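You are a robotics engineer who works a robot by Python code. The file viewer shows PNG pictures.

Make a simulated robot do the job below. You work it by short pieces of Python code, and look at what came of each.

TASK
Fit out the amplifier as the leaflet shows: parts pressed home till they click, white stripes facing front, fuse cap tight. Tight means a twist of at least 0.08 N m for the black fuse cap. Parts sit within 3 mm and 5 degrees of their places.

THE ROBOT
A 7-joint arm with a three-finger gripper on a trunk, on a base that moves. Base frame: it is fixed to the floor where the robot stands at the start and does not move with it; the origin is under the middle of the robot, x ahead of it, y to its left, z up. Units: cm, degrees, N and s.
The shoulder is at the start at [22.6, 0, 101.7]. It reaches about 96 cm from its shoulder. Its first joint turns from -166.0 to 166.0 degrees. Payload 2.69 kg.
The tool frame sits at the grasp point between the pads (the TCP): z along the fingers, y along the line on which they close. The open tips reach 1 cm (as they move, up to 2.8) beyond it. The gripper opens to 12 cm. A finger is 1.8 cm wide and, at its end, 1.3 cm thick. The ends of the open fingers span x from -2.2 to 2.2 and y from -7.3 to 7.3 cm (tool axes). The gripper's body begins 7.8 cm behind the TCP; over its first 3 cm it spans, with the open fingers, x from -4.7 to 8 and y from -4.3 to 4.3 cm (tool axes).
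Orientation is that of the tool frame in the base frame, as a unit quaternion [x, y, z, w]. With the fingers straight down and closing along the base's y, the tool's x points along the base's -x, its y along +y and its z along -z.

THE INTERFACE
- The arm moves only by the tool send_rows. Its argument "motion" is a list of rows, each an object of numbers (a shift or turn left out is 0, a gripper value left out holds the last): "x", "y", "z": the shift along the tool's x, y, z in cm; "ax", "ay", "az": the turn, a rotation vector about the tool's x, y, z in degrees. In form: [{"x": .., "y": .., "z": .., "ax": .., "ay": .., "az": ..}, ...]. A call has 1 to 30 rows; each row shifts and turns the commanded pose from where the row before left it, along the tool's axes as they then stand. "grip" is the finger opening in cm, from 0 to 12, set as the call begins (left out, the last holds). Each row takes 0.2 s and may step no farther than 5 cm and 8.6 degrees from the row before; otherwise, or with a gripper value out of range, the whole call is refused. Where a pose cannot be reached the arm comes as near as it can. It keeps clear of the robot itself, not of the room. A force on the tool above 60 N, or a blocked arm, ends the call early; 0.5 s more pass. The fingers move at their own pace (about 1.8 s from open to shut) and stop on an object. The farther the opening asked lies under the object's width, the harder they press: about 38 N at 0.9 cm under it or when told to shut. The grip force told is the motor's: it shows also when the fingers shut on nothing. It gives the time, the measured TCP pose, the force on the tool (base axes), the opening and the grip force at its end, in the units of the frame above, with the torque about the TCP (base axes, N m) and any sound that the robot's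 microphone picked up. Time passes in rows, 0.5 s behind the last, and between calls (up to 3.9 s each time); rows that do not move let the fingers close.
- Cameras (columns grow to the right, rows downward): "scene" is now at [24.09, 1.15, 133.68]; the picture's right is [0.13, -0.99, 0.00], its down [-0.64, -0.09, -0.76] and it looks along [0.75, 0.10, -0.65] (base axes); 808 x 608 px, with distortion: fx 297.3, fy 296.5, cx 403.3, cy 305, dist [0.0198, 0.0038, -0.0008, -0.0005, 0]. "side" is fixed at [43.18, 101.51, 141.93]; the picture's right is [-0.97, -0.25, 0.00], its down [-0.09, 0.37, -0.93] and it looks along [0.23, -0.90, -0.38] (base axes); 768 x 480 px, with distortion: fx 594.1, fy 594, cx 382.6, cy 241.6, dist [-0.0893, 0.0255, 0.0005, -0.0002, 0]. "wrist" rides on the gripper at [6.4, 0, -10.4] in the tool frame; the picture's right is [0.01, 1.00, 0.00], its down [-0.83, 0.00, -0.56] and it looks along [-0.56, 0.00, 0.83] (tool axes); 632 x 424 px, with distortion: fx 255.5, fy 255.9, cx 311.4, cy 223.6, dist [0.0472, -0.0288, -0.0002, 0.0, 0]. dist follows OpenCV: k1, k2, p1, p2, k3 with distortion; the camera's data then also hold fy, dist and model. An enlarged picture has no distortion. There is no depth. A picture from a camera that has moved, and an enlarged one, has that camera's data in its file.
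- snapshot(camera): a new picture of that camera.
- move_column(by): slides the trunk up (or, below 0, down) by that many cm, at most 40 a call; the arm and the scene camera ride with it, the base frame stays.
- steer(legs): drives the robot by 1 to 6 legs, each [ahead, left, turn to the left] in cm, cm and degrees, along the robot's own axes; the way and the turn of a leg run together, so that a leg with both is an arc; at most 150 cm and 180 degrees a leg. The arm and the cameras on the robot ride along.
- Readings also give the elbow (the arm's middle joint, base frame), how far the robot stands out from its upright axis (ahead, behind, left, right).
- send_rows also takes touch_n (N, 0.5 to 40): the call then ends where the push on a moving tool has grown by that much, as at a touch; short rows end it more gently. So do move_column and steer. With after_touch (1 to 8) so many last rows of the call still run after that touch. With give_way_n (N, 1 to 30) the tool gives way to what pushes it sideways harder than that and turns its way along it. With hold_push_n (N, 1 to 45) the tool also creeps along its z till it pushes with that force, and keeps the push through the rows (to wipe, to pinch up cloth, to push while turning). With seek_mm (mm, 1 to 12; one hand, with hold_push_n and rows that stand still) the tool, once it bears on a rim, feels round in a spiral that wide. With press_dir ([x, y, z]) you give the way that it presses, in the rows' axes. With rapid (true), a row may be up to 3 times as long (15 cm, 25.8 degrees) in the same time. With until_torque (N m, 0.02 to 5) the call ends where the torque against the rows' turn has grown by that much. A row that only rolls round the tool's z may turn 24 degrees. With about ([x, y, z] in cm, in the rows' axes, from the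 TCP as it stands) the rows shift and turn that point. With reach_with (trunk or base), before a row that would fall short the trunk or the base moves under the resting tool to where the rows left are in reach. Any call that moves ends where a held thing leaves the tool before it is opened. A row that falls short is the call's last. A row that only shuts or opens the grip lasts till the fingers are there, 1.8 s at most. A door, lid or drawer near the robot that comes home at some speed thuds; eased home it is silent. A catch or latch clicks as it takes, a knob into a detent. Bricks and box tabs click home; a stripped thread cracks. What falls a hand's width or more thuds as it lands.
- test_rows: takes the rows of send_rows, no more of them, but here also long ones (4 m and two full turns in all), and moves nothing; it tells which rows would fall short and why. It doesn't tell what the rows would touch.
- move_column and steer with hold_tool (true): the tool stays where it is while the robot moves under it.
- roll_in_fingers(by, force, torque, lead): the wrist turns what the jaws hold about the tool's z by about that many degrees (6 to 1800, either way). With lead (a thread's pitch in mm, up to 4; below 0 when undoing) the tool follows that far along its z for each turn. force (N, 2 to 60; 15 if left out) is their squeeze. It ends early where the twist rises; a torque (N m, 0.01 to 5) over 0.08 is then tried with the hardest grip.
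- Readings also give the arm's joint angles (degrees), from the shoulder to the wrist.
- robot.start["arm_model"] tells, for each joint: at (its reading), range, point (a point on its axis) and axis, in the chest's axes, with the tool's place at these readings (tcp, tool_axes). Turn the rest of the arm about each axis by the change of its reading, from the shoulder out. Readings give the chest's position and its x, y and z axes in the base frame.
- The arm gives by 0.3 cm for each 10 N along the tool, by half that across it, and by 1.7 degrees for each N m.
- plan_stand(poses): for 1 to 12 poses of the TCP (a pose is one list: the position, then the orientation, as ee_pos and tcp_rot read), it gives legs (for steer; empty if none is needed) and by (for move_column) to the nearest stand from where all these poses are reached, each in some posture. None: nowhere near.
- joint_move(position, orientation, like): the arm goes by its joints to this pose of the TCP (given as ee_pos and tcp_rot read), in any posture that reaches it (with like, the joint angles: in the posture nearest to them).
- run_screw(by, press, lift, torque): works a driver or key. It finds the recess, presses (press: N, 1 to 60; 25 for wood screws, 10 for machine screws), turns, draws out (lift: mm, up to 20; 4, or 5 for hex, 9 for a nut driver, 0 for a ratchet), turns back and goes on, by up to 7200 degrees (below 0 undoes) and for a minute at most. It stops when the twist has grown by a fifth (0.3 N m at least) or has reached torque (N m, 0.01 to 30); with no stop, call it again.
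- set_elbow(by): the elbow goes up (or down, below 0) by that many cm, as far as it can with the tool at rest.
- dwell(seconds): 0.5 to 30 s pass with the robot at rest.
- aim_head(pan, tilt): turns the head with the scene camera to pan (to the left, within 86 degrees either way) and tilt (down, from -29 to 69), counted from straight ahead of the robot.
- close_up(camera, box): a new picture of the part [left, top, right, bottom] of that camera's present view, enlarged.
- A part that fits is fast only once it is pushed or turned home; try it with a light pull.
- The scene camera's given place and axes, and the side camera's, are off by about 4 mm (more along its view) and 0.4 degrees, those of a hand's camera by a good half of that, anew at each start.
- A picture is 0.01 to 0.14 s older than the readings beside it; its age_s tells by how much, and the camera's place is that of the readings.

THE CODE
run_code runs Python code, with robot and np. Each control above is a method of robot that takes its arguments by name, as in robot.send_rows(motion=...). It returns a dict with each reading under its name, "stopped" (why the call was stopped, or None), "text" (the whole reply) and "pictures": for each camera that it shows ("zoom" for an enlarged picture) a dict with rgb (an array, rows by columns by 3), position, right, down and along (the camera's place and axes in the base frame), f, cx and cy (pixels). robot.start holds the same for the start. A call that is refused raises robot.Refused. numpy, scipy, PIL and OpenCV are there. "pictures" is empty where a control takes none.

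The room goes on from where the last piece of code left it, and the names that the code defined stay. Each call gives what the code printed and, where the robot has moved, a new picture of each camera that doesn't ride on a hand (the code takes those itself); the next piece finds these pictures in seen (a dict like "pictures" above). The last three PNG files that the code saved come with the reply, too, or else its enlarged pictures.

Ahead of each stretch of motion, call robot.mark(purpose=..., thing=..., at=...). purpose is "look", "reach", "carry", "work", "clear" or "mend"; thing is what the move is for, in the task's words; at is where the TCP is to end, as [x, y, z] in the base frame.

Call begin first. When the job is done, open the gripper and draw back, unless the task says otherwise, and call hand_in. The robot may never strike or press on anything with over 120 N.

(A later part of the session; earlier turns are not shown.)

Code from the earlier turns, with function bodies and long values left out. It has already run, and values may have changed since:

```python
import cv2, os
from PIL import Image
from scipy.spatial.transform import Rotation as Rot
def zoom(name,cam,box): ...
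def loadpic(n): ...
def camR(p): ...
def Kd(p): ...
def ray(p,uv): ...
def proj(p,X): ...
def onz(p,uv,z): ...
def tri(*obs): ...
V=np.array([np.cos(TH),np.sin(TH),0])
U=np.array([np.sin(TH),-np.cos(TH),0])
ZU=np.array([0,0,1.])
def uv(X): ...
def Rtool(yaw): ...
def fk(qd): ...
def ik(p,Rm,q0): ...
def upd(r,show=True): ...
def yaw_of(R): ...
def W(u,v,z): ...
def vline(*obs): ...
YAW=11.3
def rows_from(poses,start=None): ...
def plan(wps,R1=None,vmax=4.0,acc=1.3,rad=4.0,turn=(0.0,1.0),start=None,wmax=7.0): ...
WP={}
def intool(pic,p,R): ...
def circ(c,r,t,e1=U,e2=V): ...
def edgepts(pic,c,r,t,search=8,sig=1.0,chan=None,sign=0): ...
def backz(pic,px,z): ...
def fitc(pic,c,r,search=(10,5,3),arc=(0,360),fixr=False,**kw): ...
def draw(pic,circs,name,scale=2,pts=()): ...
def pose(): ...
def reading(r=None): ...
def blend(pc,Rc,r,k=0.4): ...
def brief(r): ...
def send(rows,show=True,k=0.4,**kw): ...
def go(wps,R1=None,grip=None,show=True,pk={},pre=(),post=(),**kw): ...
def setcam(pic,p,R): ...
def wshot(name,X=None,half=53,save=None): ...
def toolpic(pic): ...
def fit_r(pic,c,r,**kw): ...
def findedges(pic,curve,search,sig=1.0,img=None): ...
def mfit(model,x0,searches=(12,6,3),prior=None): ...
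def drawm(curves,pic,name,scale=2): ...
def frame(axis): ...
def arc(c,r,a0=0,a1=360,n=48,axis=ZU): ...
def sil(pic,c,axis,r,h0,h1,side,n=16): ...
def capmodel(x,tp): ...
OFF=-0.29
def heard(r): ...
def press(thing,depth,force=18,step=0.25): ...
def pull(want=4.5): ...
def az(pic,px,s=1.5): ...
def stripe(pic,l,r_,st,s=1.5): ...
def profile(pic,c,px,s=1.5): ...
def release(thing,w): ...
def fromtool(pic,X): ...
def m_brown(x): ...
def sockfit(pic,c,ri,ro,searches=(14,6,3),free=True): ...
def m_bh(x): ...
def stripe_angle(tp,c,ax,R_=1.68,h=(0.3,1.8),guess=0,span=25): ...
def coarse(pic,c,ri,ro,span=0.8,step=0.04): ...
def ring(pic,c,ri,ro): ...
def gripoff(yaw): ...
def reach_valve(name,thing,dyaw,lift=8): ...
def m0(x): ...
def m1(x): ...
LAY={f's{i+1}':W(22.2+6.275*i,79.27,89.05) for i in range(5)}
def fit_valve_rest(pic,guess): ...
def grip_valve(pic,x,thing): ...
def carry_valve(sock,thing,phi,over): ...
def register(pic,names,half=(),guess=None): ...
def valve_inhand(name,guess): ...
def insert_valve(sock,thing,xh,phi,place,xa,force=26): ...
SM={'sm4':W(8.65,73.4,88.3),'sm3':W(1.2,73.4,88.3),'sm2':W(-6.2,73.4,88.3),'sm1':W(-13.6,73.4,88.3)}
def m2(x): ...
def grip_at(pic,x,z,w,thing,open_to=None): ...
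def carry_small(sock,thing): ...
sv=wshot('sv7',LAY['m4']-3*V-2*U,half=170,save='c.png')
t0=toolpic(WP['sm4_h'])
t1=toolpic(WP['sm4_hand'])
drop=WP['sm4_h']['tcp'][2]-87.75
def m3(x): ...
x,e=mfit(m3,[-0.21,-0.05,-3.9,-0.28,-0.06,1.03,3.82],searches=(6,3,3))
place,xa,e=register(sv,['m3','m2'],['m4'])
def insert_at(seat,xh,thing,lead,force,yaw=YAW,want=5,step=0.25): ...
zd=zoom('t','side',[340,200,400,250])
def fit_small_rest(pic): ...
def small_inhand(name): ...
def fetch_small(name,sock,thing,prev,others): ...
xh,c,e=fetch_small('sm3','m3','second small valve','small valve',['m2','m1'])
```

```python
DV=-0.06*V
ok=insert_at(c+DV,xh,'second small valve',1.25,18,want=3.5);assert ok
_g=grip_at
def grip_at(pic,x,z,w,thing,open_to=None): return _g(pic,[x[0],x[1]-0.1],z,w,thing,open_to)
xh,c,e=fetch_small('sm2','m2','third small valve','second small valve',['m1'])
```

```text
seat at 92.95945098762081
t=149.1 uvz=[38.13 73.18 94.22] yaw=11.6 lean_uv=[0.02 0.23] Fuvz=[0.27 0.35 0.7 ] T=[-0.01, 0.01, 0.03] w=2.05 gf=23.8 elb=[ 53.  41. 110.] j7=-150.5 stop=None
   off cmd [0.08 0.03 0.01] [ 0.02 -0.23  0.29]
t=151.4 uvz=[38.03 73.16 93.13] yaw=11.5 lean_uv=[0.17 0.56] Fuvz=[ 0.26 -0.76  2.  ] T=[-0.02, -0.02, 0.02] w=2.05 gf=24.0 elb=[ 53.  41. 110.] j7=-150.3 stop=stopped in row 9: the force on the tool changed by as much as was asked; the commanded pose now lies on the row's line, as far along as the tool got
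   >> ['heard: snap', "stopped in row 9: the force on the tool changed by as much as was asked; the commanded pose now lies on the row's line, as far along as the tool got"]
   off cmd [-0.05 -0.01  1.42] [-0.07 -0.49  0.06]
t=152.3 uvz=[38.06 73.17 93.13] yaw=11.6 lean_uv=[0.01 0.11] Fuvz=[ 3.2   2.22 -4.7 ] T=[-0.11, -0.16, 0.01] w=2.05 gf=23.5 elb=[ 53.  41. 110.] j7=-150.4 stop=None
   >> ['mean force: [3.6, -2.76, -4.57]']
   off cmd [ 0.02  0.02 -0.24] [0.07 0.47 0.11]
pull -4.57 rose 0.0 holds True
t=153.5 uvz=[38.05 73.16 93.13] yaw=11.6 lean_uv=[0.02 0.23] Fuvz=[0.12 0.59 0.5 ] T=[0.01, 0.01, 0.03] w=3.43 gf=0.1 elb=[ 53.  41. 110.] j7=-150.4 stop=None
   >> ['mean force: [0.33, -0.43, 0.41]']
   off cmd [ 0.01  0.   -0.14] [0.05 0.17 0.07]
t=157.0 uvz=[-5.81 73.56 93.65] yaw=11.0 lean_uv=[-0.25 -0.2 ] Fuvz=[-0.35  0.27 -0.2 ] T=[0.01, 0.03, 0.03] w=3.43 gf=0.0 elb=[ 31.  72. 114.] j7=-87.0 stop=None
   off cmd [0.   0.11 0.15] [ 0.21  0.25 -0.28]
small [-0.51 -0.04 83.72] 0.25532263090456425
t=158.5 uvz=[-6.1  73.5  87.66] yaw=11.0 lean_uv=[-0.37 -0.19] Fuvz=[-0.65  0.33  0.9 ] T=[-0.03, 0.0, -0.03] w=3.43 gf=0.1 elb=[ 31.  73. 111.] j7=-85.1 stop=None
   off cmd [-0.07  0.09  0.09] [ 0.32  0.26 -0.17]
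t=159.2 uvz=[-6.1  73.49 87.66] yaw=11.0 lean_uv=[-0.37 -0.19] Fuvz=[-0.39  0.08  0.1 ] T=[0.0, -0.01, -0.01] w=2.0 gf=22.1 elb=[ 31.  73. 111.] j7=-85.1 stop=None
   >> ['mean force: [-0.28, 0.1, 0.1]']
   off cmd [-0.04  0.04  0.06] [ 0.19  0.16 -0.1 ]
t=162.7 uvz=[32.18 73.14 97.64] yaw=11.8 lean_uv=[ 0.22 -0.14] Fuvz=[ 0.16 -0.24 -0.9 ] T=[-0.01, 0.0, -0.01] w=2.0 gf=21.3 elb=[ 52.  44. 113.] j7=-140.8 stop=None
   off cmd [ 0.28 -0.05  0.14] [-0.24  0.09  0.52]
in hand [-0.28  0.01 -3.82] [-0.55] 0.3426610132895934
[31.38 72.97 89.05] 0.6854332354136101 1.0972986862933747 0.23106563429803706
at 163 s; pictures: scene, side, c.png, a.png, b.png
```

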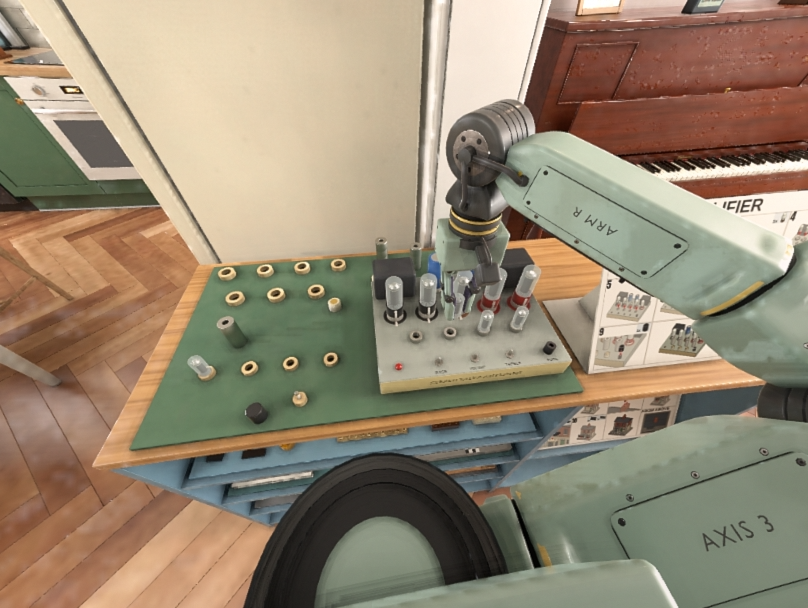

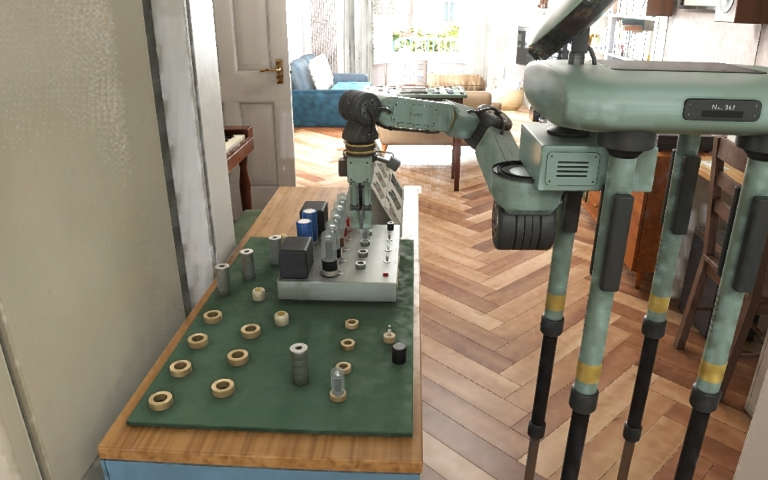

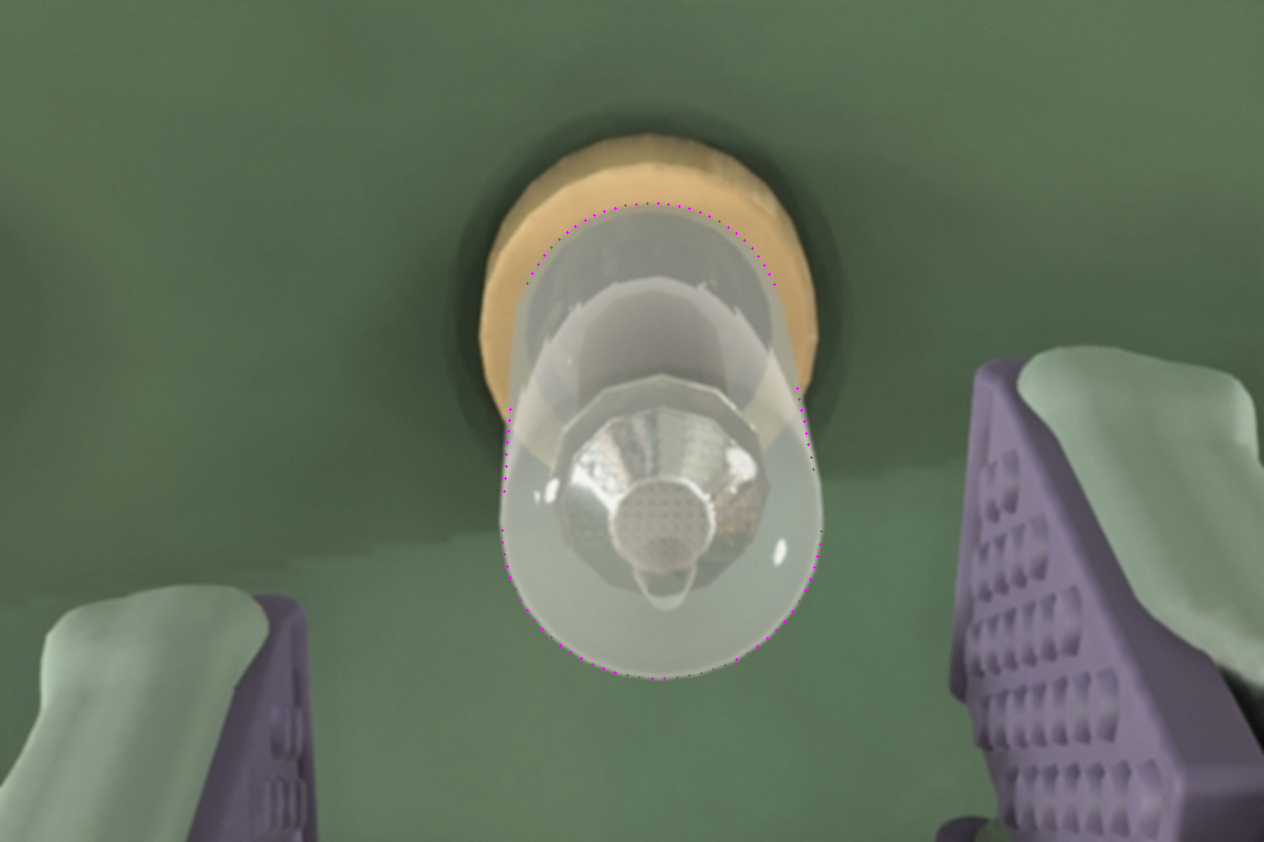

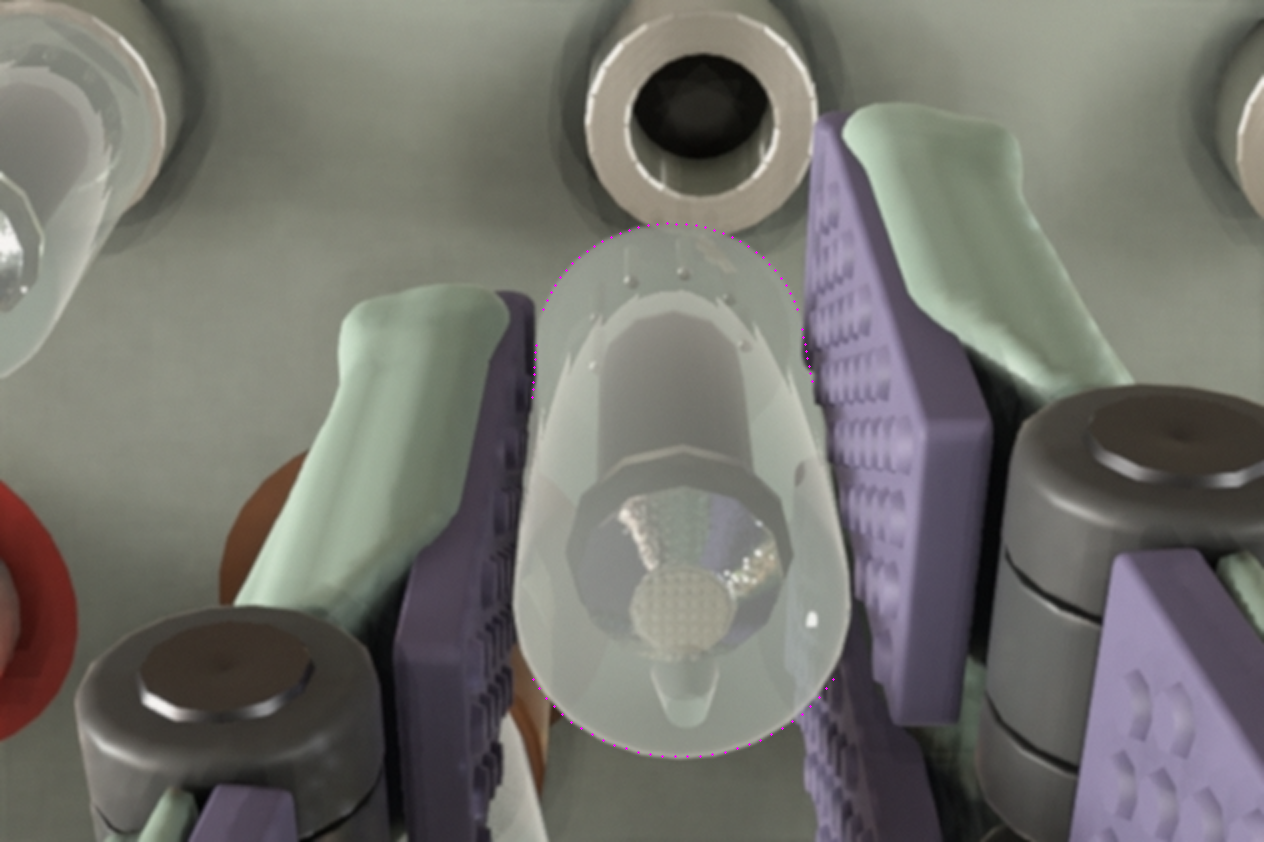

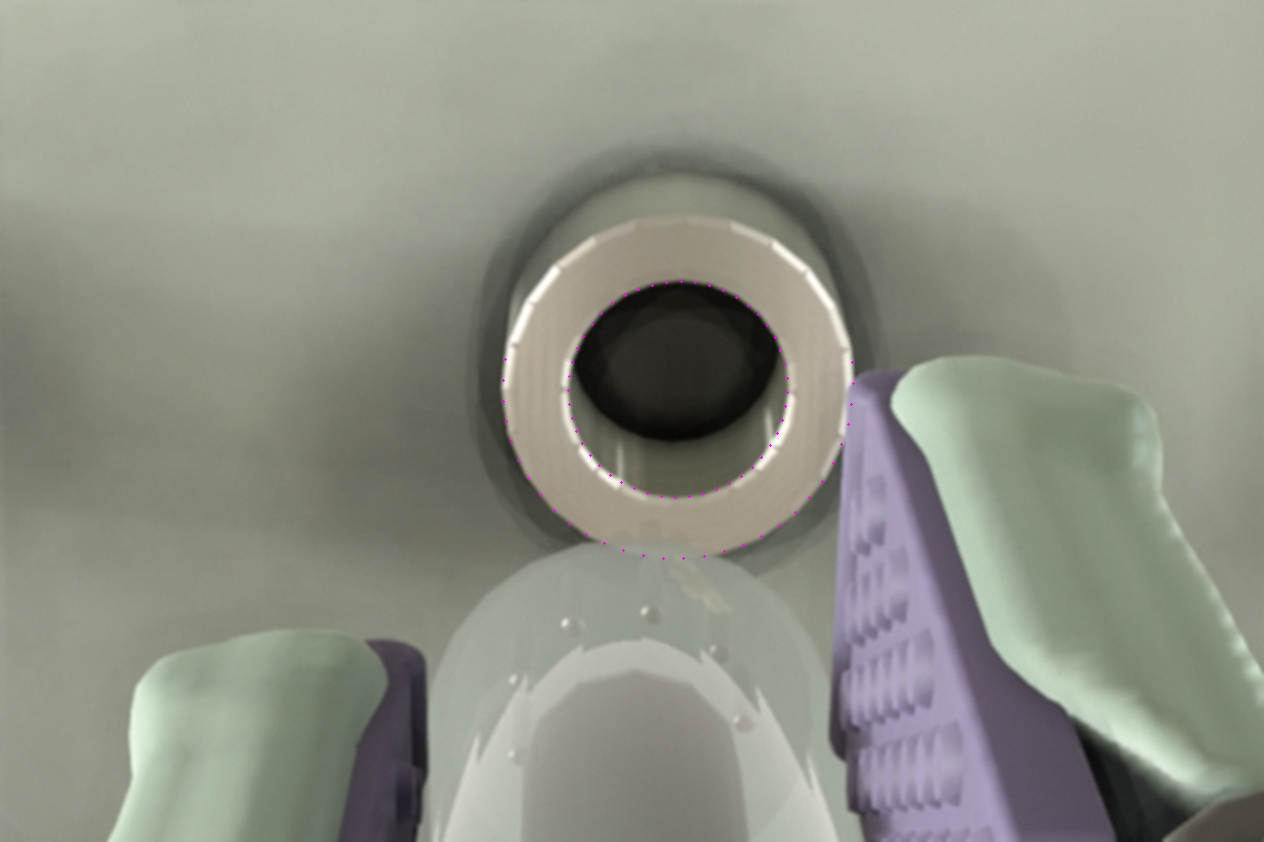

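```python
DV=-0.02*V
ok=insert_at(c+DV,xh,'third small valve',1.2,18,want=3.5);assert ok
xh,c,e=fetch_small('sm1','m1','fourth small valve','third small valve',[])
```

```text
seat at 92.87125823434326
t=163.9 uvz=[31.69 73.02 94.31] yaw=11.4 lean_uv=[-0.1   0.13] Fuvz=[-0.9  -0.43  0.  ] T=[-0.02, 0.02, -0.01] w=2.0 gf=21.6 elb=[ 52.  44. 111.] j7=-138.9 stop=None
   off cmd [0.03 0.08 0.24] [ 0.13 -0.1   0.06]
t=166.3 uvz=[31.61 72.98 92.89] yaw=11.3 lean_uv=[0.5  0.41] Fuvz=[ 3.31 -0.25  2.2 ] T=[-0.1, -0.02, 0.06] w=2.0 gf=21.3 elb=[ 53.  44. 110.] j7=-138.4 stop=stopped in row 9: the force on the tool changed by as much as was asked; the commanded pose now lies on the row's line, as far along as the tool got
   >> ['heard: snap', "stopped in row 9: the force on the tool changed by as much as was asked; the commanded pose now lies on the row's line, as far along as the tool got"]
   off cmd [-0.06  0.01  1.22] [-0.46 -0.46 -0.08]
t=167.1 uvz=[31.61 73.02 92.9 ] yaw=11.1 lean_uv=[ 0.34 -0.03] Fuvz=[ 4.31 -0.35 -5.1 ] T=[-0.21, -0.01, -0.04] w=2.0 gf=21.6 elb=[ 53.  44. 110.] j7=-138.4 stop=None
   >> ['mean force: [0.71, -4.91, -4.89]']
   off cmd [ 0.    0.04 -0.24] [ 0.07  0.47 -0.12]
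pull -4.89 rose 0.01 holds True
t=168.3 uvz=[31.59 73.02 92.9 ] yaw=11.1 lean_uv=[ 0.44 -0.16] Fuvz=[-0.78 -0.35 -0.3 ] T=[-0.01, 0.03, 0.01] w=3.39 gf=0.1 elb=[ 53.  44. 110.] j7=-138.4 stop=None
   >> ['mean force: [0.13, 0.06, 0.17]']
   off cmd [-0.02  0.02 -0.14] [-0.08  0.38 -0.07]
t=171.9 uvz=[-13.44  73.27  93.81] yaw=11.6 lean_uv=[-0.14 -0.22] Fuvz=[-0.1   0.02  0.  ] T=[-0.01, -0.02, -0.02] w=3.39 gf=0.0 elb=[ 23.  74. 114.] j7=-83.4 stop=None
   off cmd [-0.23 -0.18  0.31] [0.09 0.24 0.29]
small [-0.44  0.22 83.8 ] 0.276510725507429
t=173.2 uvz=[-13.41  73.5   87.93] yaw=11.5 lean_uv=[-0.14 -0.22] Fuvz=[ 0.24  0.16 -0.1 ] T=[-0.04, 0.0, 0.0] w=3.39 gf=0.2 elb=[ 23.  75. 111.] j7=-82.4 stop=None
   off cmd [ 0.04 -0.06  0.28] [0.09 0.24 0.06]
t=174.2 uvz=[-13.43  73.51  87.94] yaw=11.6 lean_uv=[-0.25 -0.21] Fuvz=[-1.    0.61  0.2 ] T=[0.05, 0.0, -0.01] w=2.07 gf=23.7 elb=[ 23.  75. 111.] j7=-82.4 stop=None
   >> ['mean force: [-0.1, 0.48, 0.13]']
   off cmd [ 0.01 -0.03  0.18] [0.17 0.16 0.15]
t=177.8 uvz=[25.69 73.25 97.34] yaw=11.1 lean_uv=[-0.23  0.02] Fuvz=[-0.2   0.04 -0.8 ] T=[0.0, 0.03, -0.03] w=2.07 gf=23.2 elb=[ 51.  49. 113.] j7=-128.5 stop=None
   off cmd [ 0.07  0.06 -0.16] [ 0.23  0.02 -0.16]
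in hand [-0.29 -0.12 -4.01] [0.91] 0.402971316798029
[25.08 73.06 89.05] 0.692381042205722 1.1104484976318831 0.24567339180932637
at 178 s; pictures: scene, side, c.png, a.png, b.png
```

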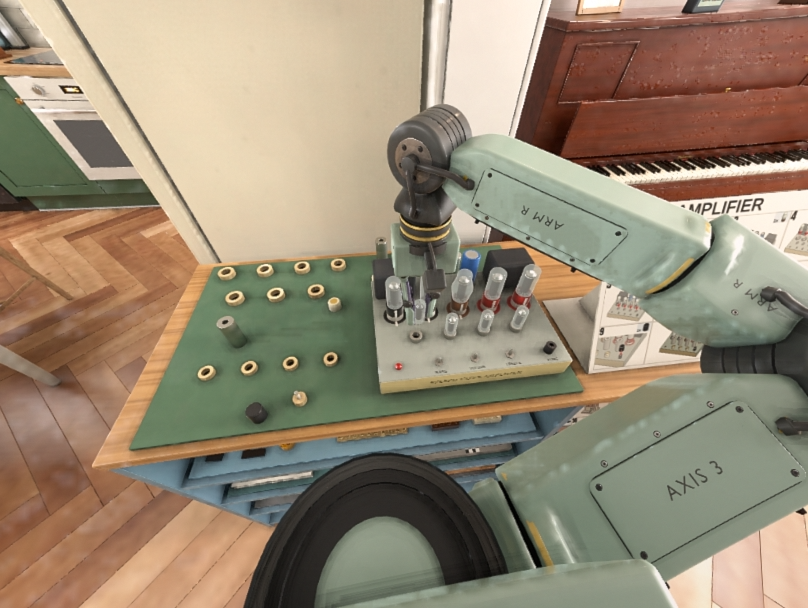

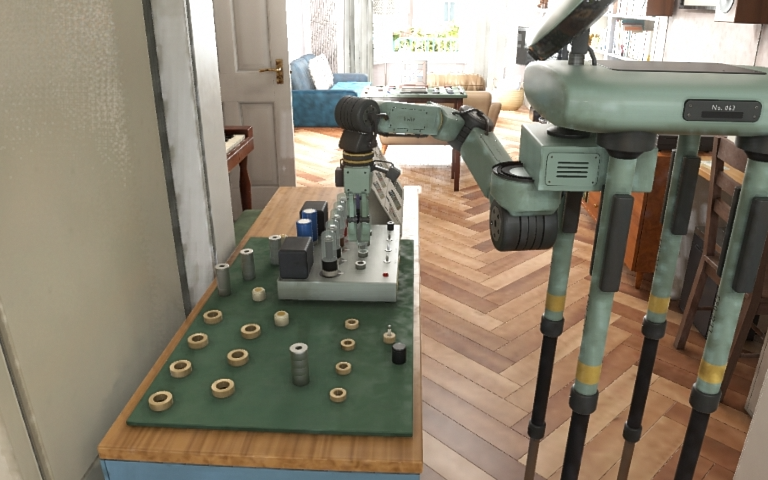

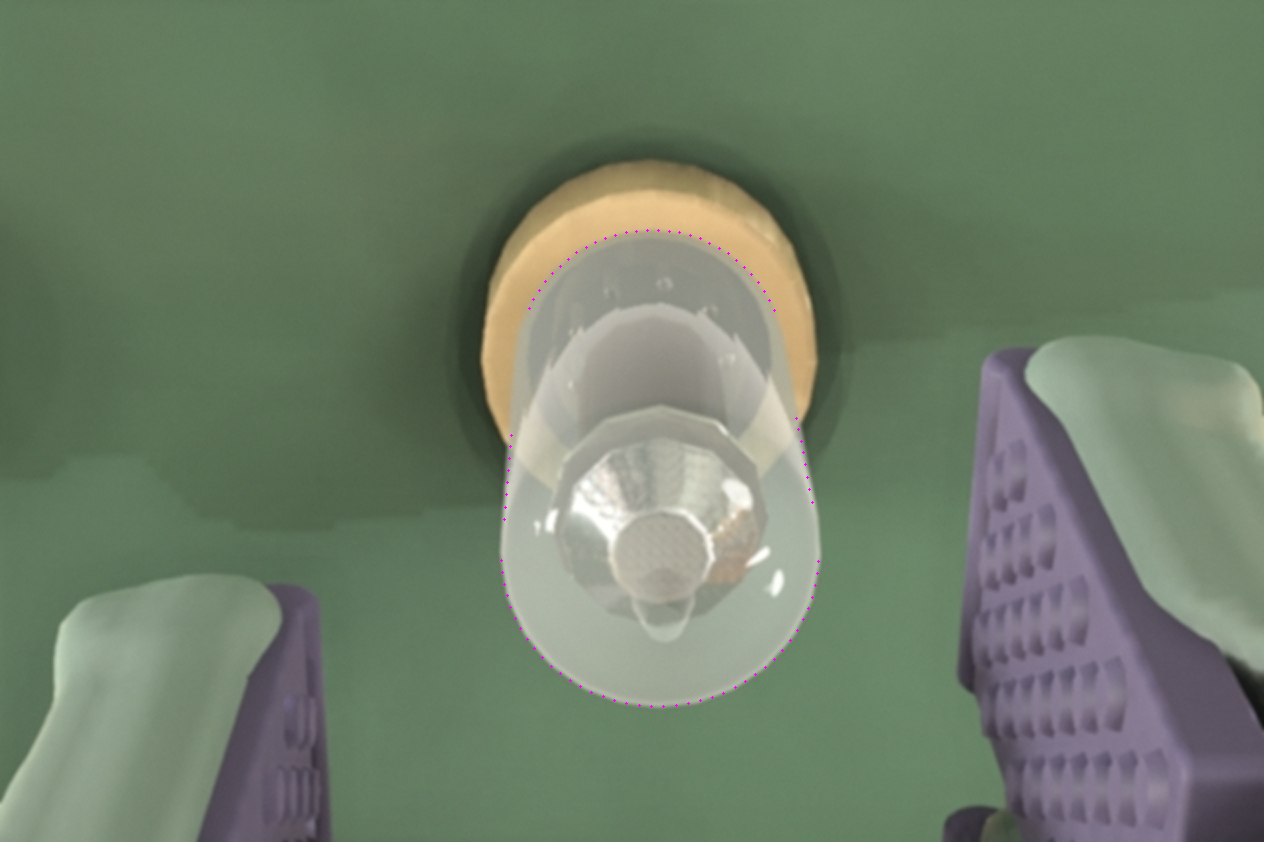

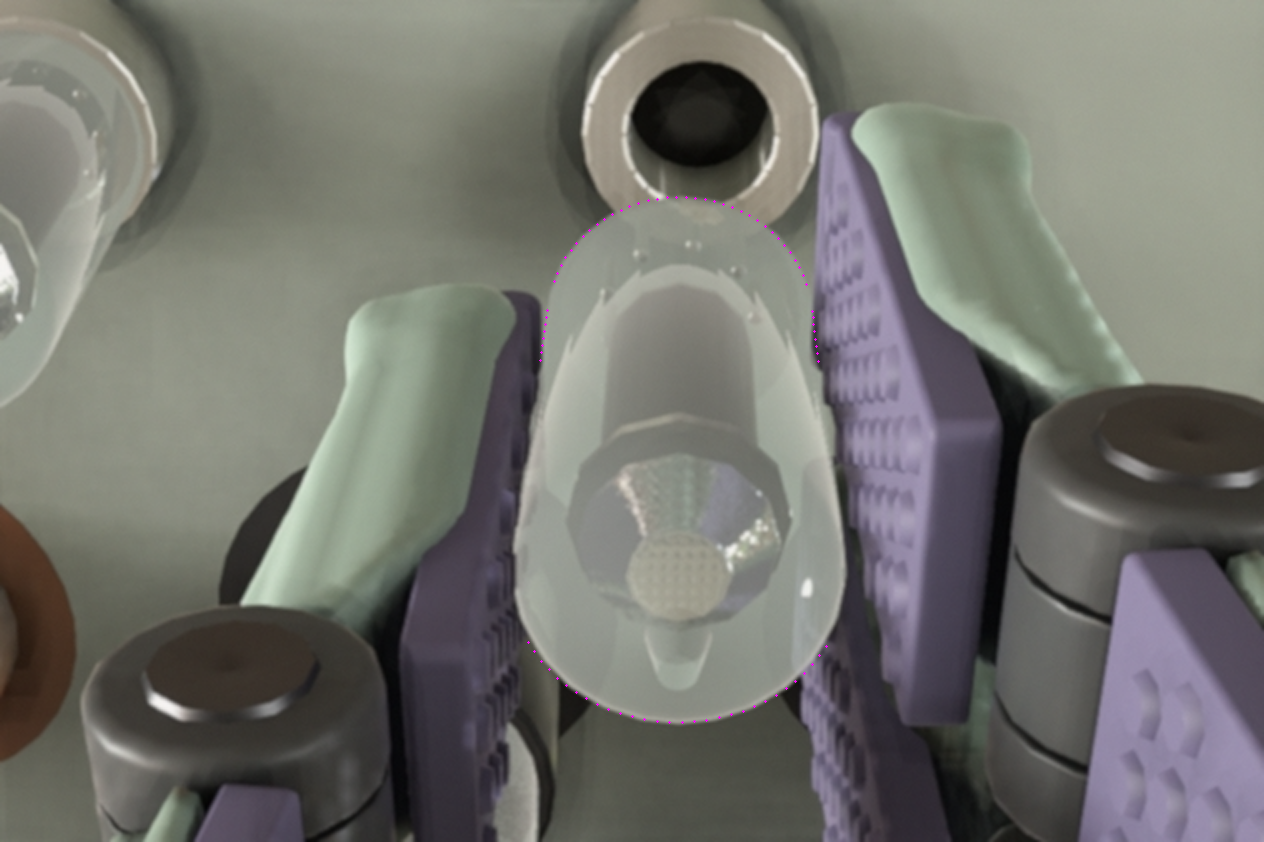

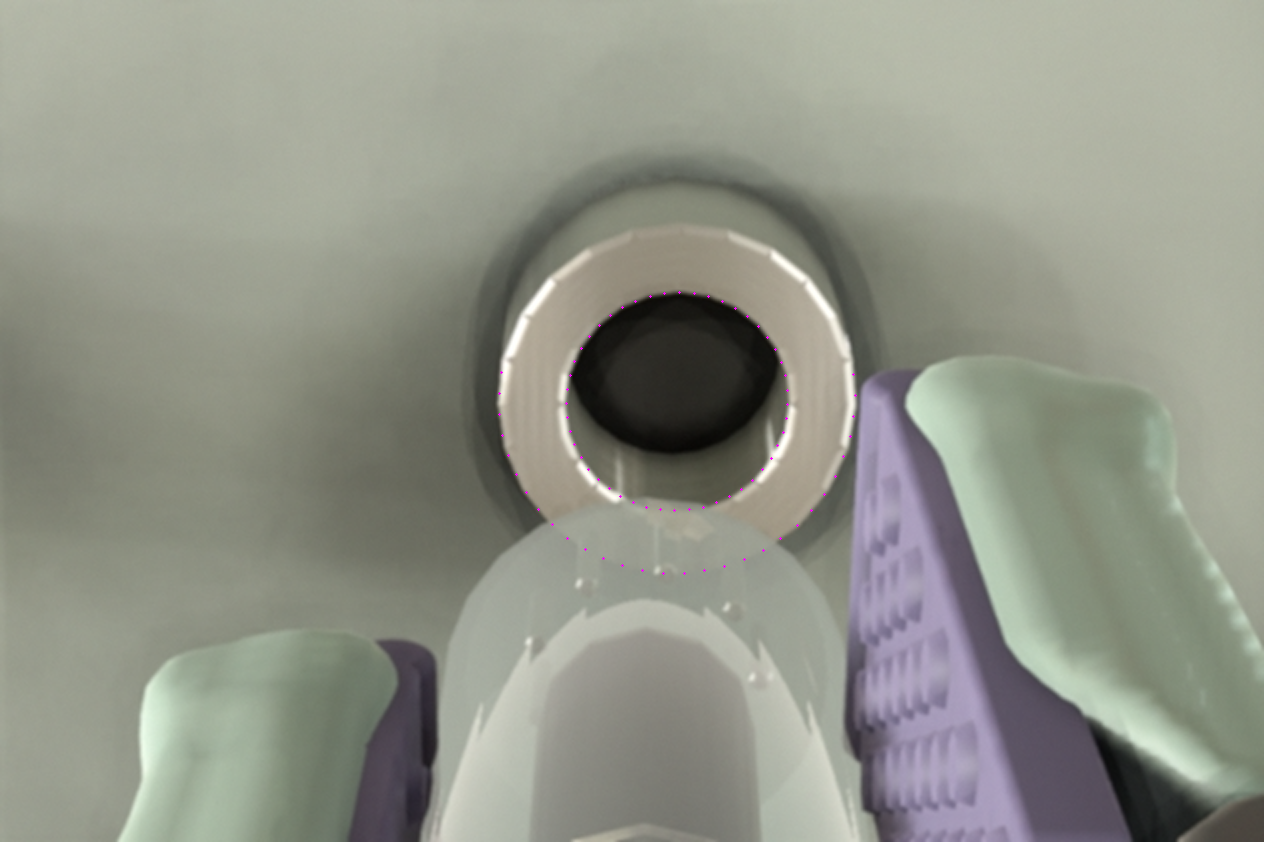

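```python
svk=wshot('sv8',LAY['m1']-3*V+5*U,half=170)
cm1=c.copy()
DV=-0.02*V+0.04*U
ok=insert_at(c+DV,xh,'fourth small valve',1.2,18,want=3.5);assert ok
release('fourth small valve',4.0)
SH={'sh1':W(-9.7,80.2,89.35),'sh2':W(20.9,102.5,89.35),'sh3':W(29.0,99.3,89.35),'sh4':W(37.65,94.8,89.35)}
p=pose()[0];T=SH['sh1']+gripoff(YAW);T[2]=94.2
robot.mark(purpose='reach',thing='shield can',at=list(T))
go([np.r_[p[:2],98.5],W(12,73.5,98.2),np.r_[T[:2],97],T],Rtool(YAW),pk=dict(rad=[1.8,4,2.6]))
z=wshot('sh1_h',SH['sh1']-[0,0,3],half=70,save='a.png')
zd=zoom('t','scene',[375,270,545,400]);Image.fromarray(zd['rgb']).save('b.png')
zd=zoom('t','side',[310,205,400,285]);Image.fromarray(zd['rgb']).save('c.png')
```

```text
seat at 93.06434338535534
t=179.1 uvz=[25.57 73.   94.29] yaw=11.0 lean_uv=[-0.23  0.02] Fuvz=[-0.29  0.06  0.4 ] T=[-0.01, -0.03, -0.01] w=2.07 gf=23.0 elb=[ 51.  49. 111.] j7=-127.4 stop=None
   off cmd [ 0.16 -0.16  0.03] [ 0.23  0.02 -0.28]
t=181.5 uvz=[25.43 73.03 93.1 ] yaw=11.1 lean_uv=[-0.23  0.02] Fuvz=[-0.67 -0.78 -0.5 ] T=[0.03, 0.01, -0.02] w=2.01 gf=22.6 elb=[ 52.  49. 110.] j7=-127.1 stop=stopped in row 9: the force on the tool changed by as much as was asked; the commanded pose now lies on the row's line, as far along as the tool got
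   >> ['heard: snap', "stopped in row 9: the force on the tool changed by as much as was asked; the commanded pose now lies on the row's line, as far along as the tool got"]
   off cmd [-0.04 -0.07  1.33] [ 0.14  0.01 -0.05]
t=182.3 uvz=[25.45 73.04 93.1 ] yaw=11.1 lean_uv=[-0.23  0.02] Fuvz=[-1.12 -1.   -6.1 ] T=[0.06, -0.02, 0.0] w=2.01 gf=23.2 elb=[ 52.  49. 110.] j7=-127.1 stop=None
   >> ['mean force: [-0.27, 0.57, -5.82]']
   off cmd [ 0.01  0.01 -0.13] [0. 0. 0.]
pull -5.82 rose 0.0 holds True
t=183.5 uvz=[25.44 73.04 93.11] yaw=11.1 lean_uv=[-0.23  0.02] Fuvz=[0.51 0.51 0.7 ] T=[-0.01, 0.01, 0.0] w=4.01 gf=0.1 elb=[ 52.  49. 110.] j7=-127.1 stop=None
   >> ['mean force: [-0.17, 0.15, -0.26]']
   off cmd [-0.    0.01 -0.07] [0. 0. 0.]
t=186.6 uvz=[-9.66 80.16 94.14] yaw=11.5 lean_uv=[0.26 0.32] Fuvz=[-0.78 -0.86 -0.1 ] T=[0.01, 0.03, 0.0] w=4.01 gf=0.1 elb=[ 26.  74. 114.] j7=-95.2 stop=None
   off cmd [-0.25 -0.04 -0.06] [-0.19 -0.36  0.18]
at 187 s; pictures: scene, side, a.png, b.png, c.png
```

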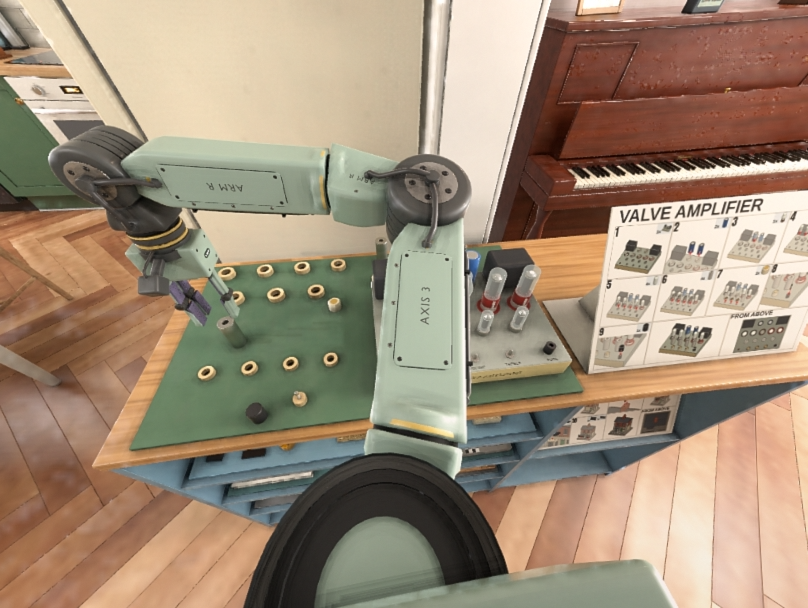

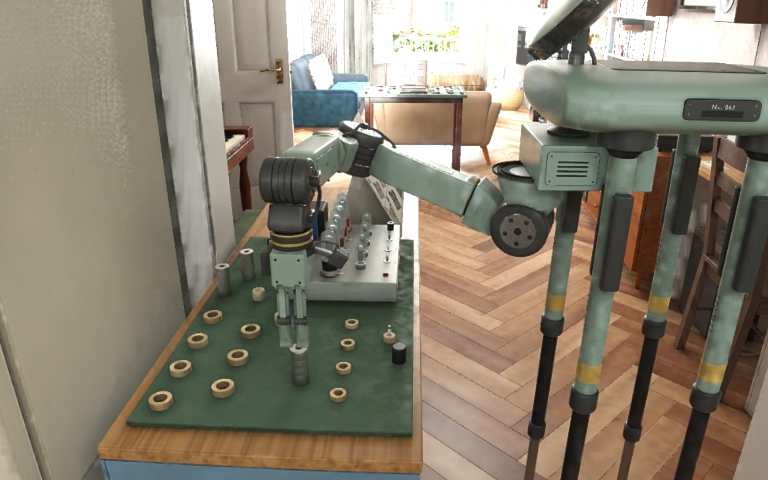

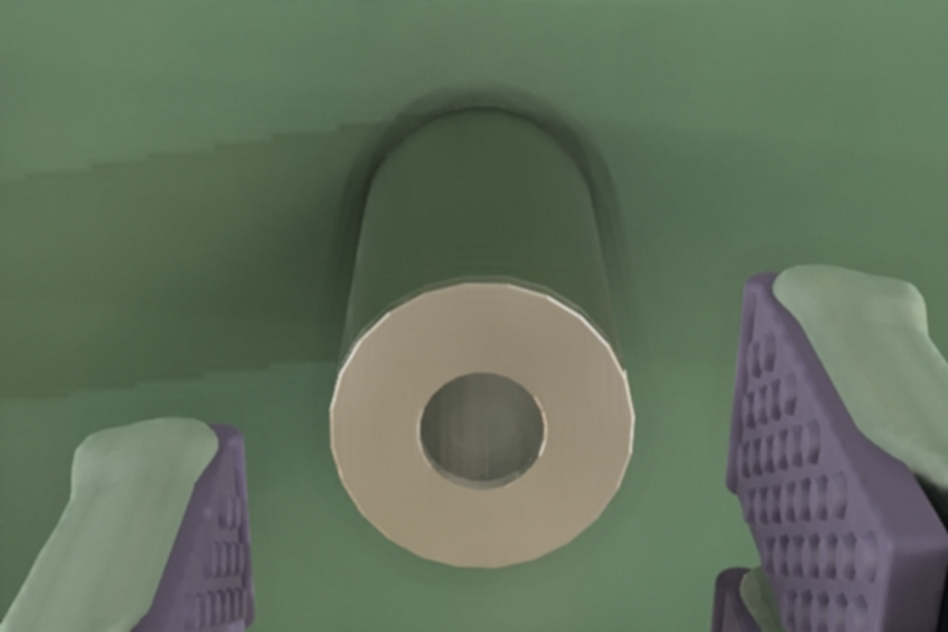

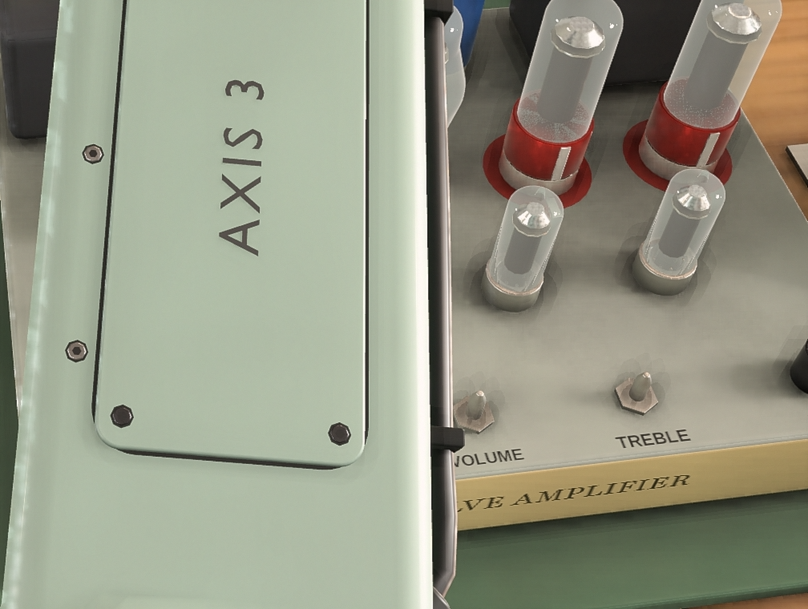

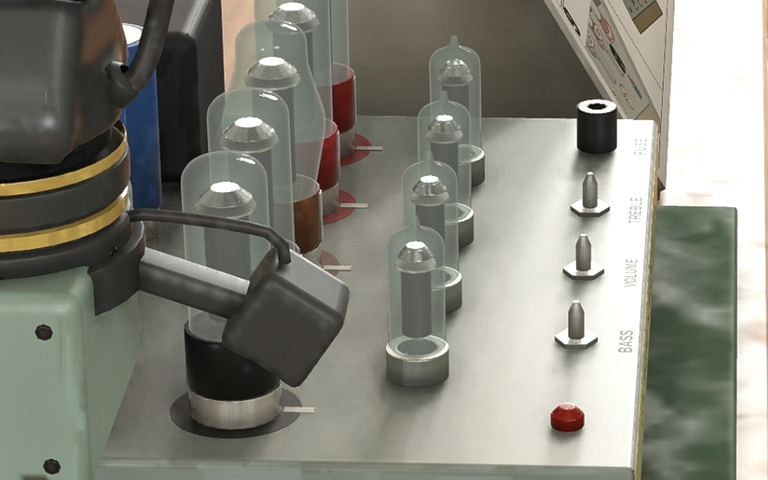

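```python
tp=toolpic(z);h0=z['tcp'][2]
def m4(x):
    c=W(x[0],x[1],89.35-h0);return [(tp,arc(c,x[2],n=60)),(tp,arc(c,x[3],n=36))]
c0=uv(onz(tp,np.array((482,428))/1.5,89.35-h0))
x,e=mfit(m4,[c0[0],c0[1],1.33,0.55],searches=(8,4,3));print(x,e,uv(fromtool(z,W(x[0],x[1],0))));xs0=x
drawm(m4(x)+[(tp,arc(W(x[0],x[1],82.8-h0),x[2],190,350,30))],tp,'c.png')
assert e<0.6
grip_at(z,[x[0],x[1]+0.05],88.45,1.95,'shield can')
p=pose()[0];T=LAY['m4']+gripoff(YAW)-0.1*V;T[2]=101.4
robot.mark(purpose='carry',thing='shield can',at=list(T))
go([np.r_[p[:2],96],W(14,73.1,101.8),T],Rtool(YAW),pk=dict(rad=[6,6]))
zh=wshot('sh1_hand',pose()[0]+[0,0,-2.2],half=95,save='a.png')
sv=wshot('sv9',LAY['m4']-2*V-2*U,half=150,save='b.png')
```

```text
[-0.25 -0.01  1.42  0.58] 0.24830239483474456 [-9.76 80.18 94.18]
t=188.0 uvz=[-9.43 80.01 88.5 ] yaw=11.5 lean_uv=[0.15 0.33] Fuvz=[-1.02  0.51  0.2 ] T=[-0.01, -0.02, 0.01] w=4.01 gf=0.1 elb=[ 26.  75. 111.] j7=-93.6 stop=None
   off cmd [ 0.04 -0.12  0.05] [-0.08 -0.35  0.11]
t=189.0 uvz=[-9.43 80.01 88.5 ] yaw=11.5 lean_uv=[0.15 0.33] Fuvz=[0.43 0.12 0.2 ] T=[-0.02, -0.01, -0.01] w=2.76 gf=28.5 elb=[ 26.  75. 111.] j7=-93.6 stop=None
   >> ['mean force: [-0.16, -0.35, 0.44]']
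   off cmd [ 0.03 -0.07  0.03] [-0.05 -0.21  0.06]
t=193.2 uvz=[ 44.53  73.16 101.3 ] yaw=11.6 lean_uv=[-0.13 -0.1 ] Fuvz=[ 0.27 -0.16 -1.6 ] T=[0.0, -0.01, 0.0] w=2.76 gf=28.1 elb=[ 52.  40. 112.] j7=-161.7 stop=None
   off cmd [ 0.08  0.07 -0.1 ] [0.1  0.13 0.29]
at 193 s; pictures: scene, side, c.png, a.png, b.png
```

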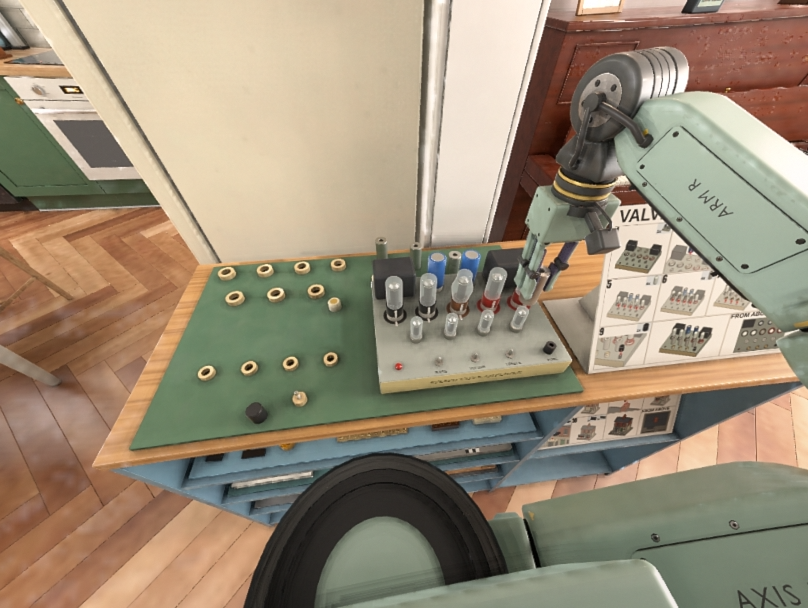

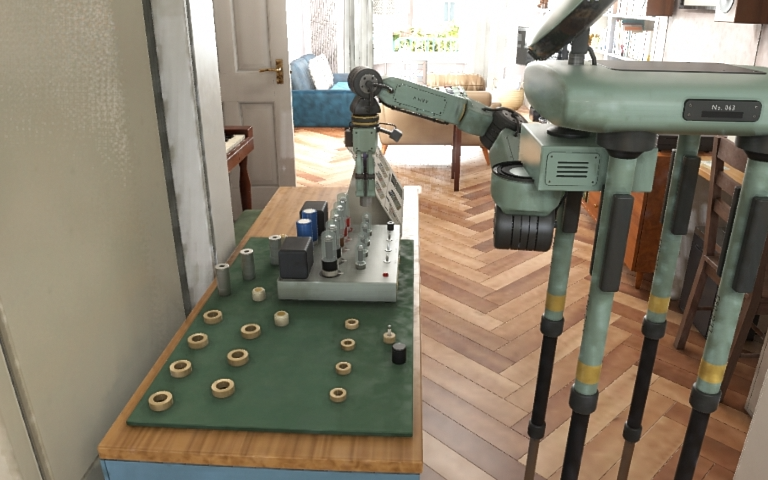

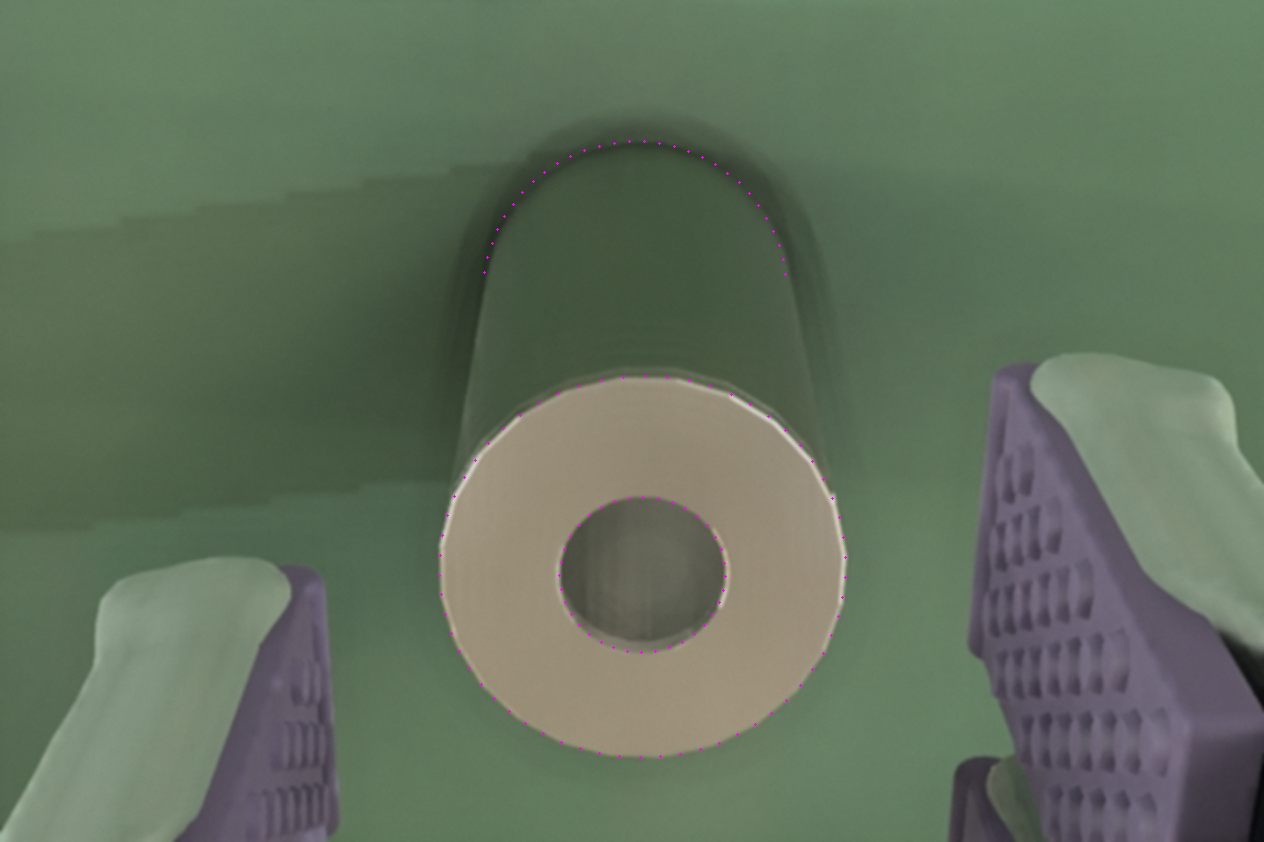

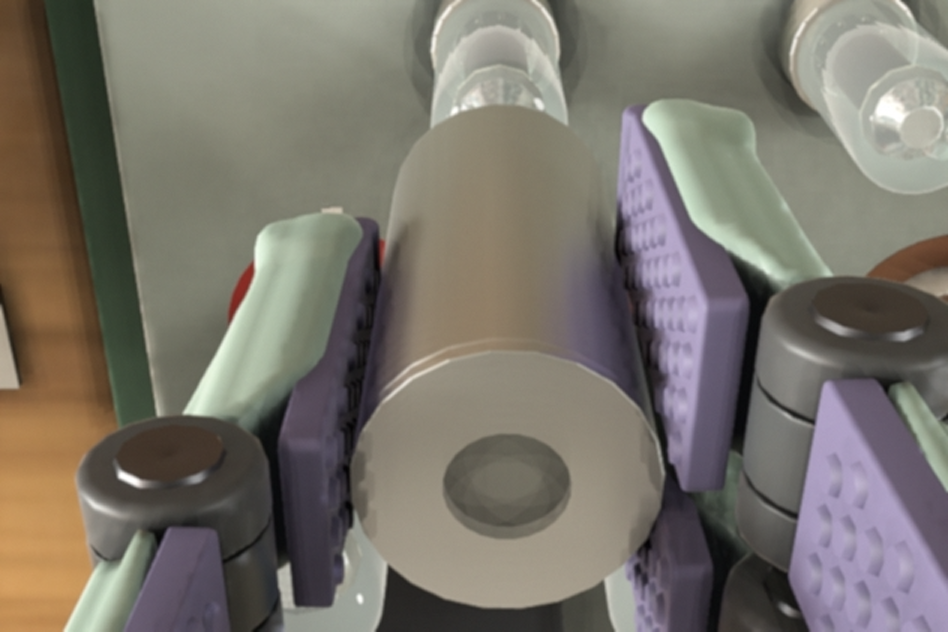

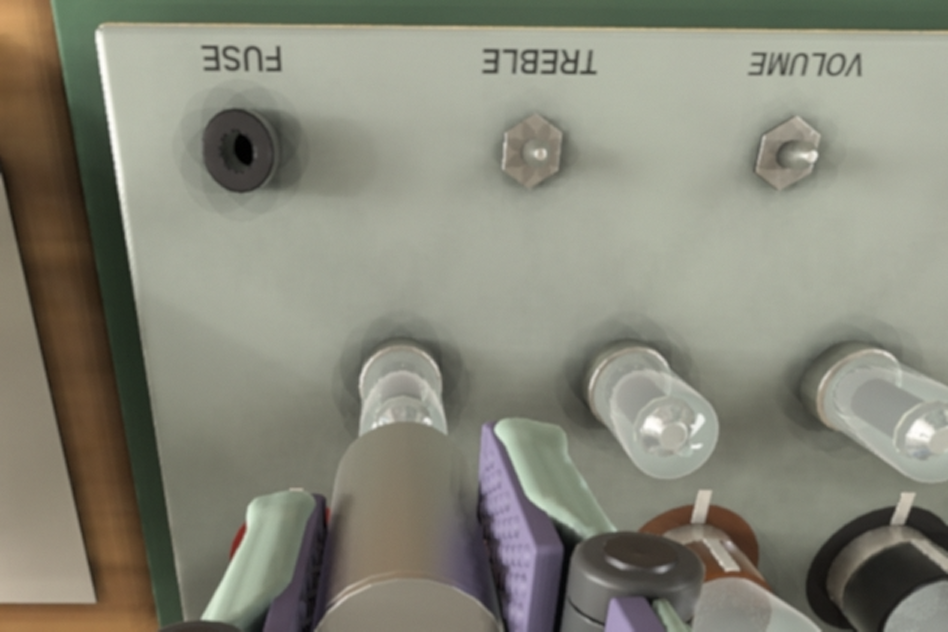

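```python
def hexa(c,R_,skip=()):
    vs=[c+R_*(np.cos(a)*U+np.sin(a)*V) for a in np.radians(90+60*np.arange(7))]
    return [vs[i]+np.linspace(0.2,0.8,6)[:,None]*(vs[i+1]-vs[i]) for i in range(6) if i not in skip]
def xf(x,X): return LAY['s3']+Rot.from_euler('z',x[3],degrees=True).apply(X-LAY['s3'])+W(*x[:3])
sv7,sv8,sv9=WP['sv7'],WP['sv8'],WP['sv9']
X7=np.array([0.15,-0.13,-0.06,0.08])
for nm,pic,px,zz in [('k3',sv7,(523,182),88.05),('k2',sv7,(789,184),88.05),('f',sv7,(216,184),89.7),('k3',sv9,(532,150),88.05),('k2',sv9,(788,152),88.05),('f',sv9,(237,150),89.7)]:
    print(nm,uv(onz(pic,np.array(px)/1.5,zz)))
Image.fromarray(cv2.resize(sv8['rgb'],None,fx=1.5,fy=1.5,interpolation=cv2.INTER_CUBIC)).save('c.png')
tp=toolpic(zh)
def shield_model(tp):
    def m(x):
        ax=W(x[3],x[4],1);ax/=np.linalg.norm(ax);c=W(*x[:3])
        return [(tp,arc(c,1.42,30,150,24,ax)),(tp,arc(c,1.42,200,340,24,ax)),(tp,arc(c,0.58,n=30,axis=ax)),(tp,arc(c-6.55*ax,1.42,200,340,30,ax))]
    return m
m=shield_model(tp)
xh,e=mfit(m,[OFF,0,0.9,0,0],searches=(9,4,3),prior=lambda x:[(x[2]-0.9)*10]);print(xh,np.degrees(xh[3:]),e);drawm(m(xh),tp,'a.png')
```

```text
k3 [41.16 67.57 88.05]
k2 [34.85 67.58 88.05]
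f [48.1  67.58 89.7 ]
k3 [40.95 67.53 88.05]
k2 [34.63 67.52 88.05]
f [47.97 67.52 89.7 ]
[-0.3   0.18  0.83  0.   -0.  ] [ 0.2  -0.05] 0.2543388479873523
at 193 s; pictures: c.png, a.png
```

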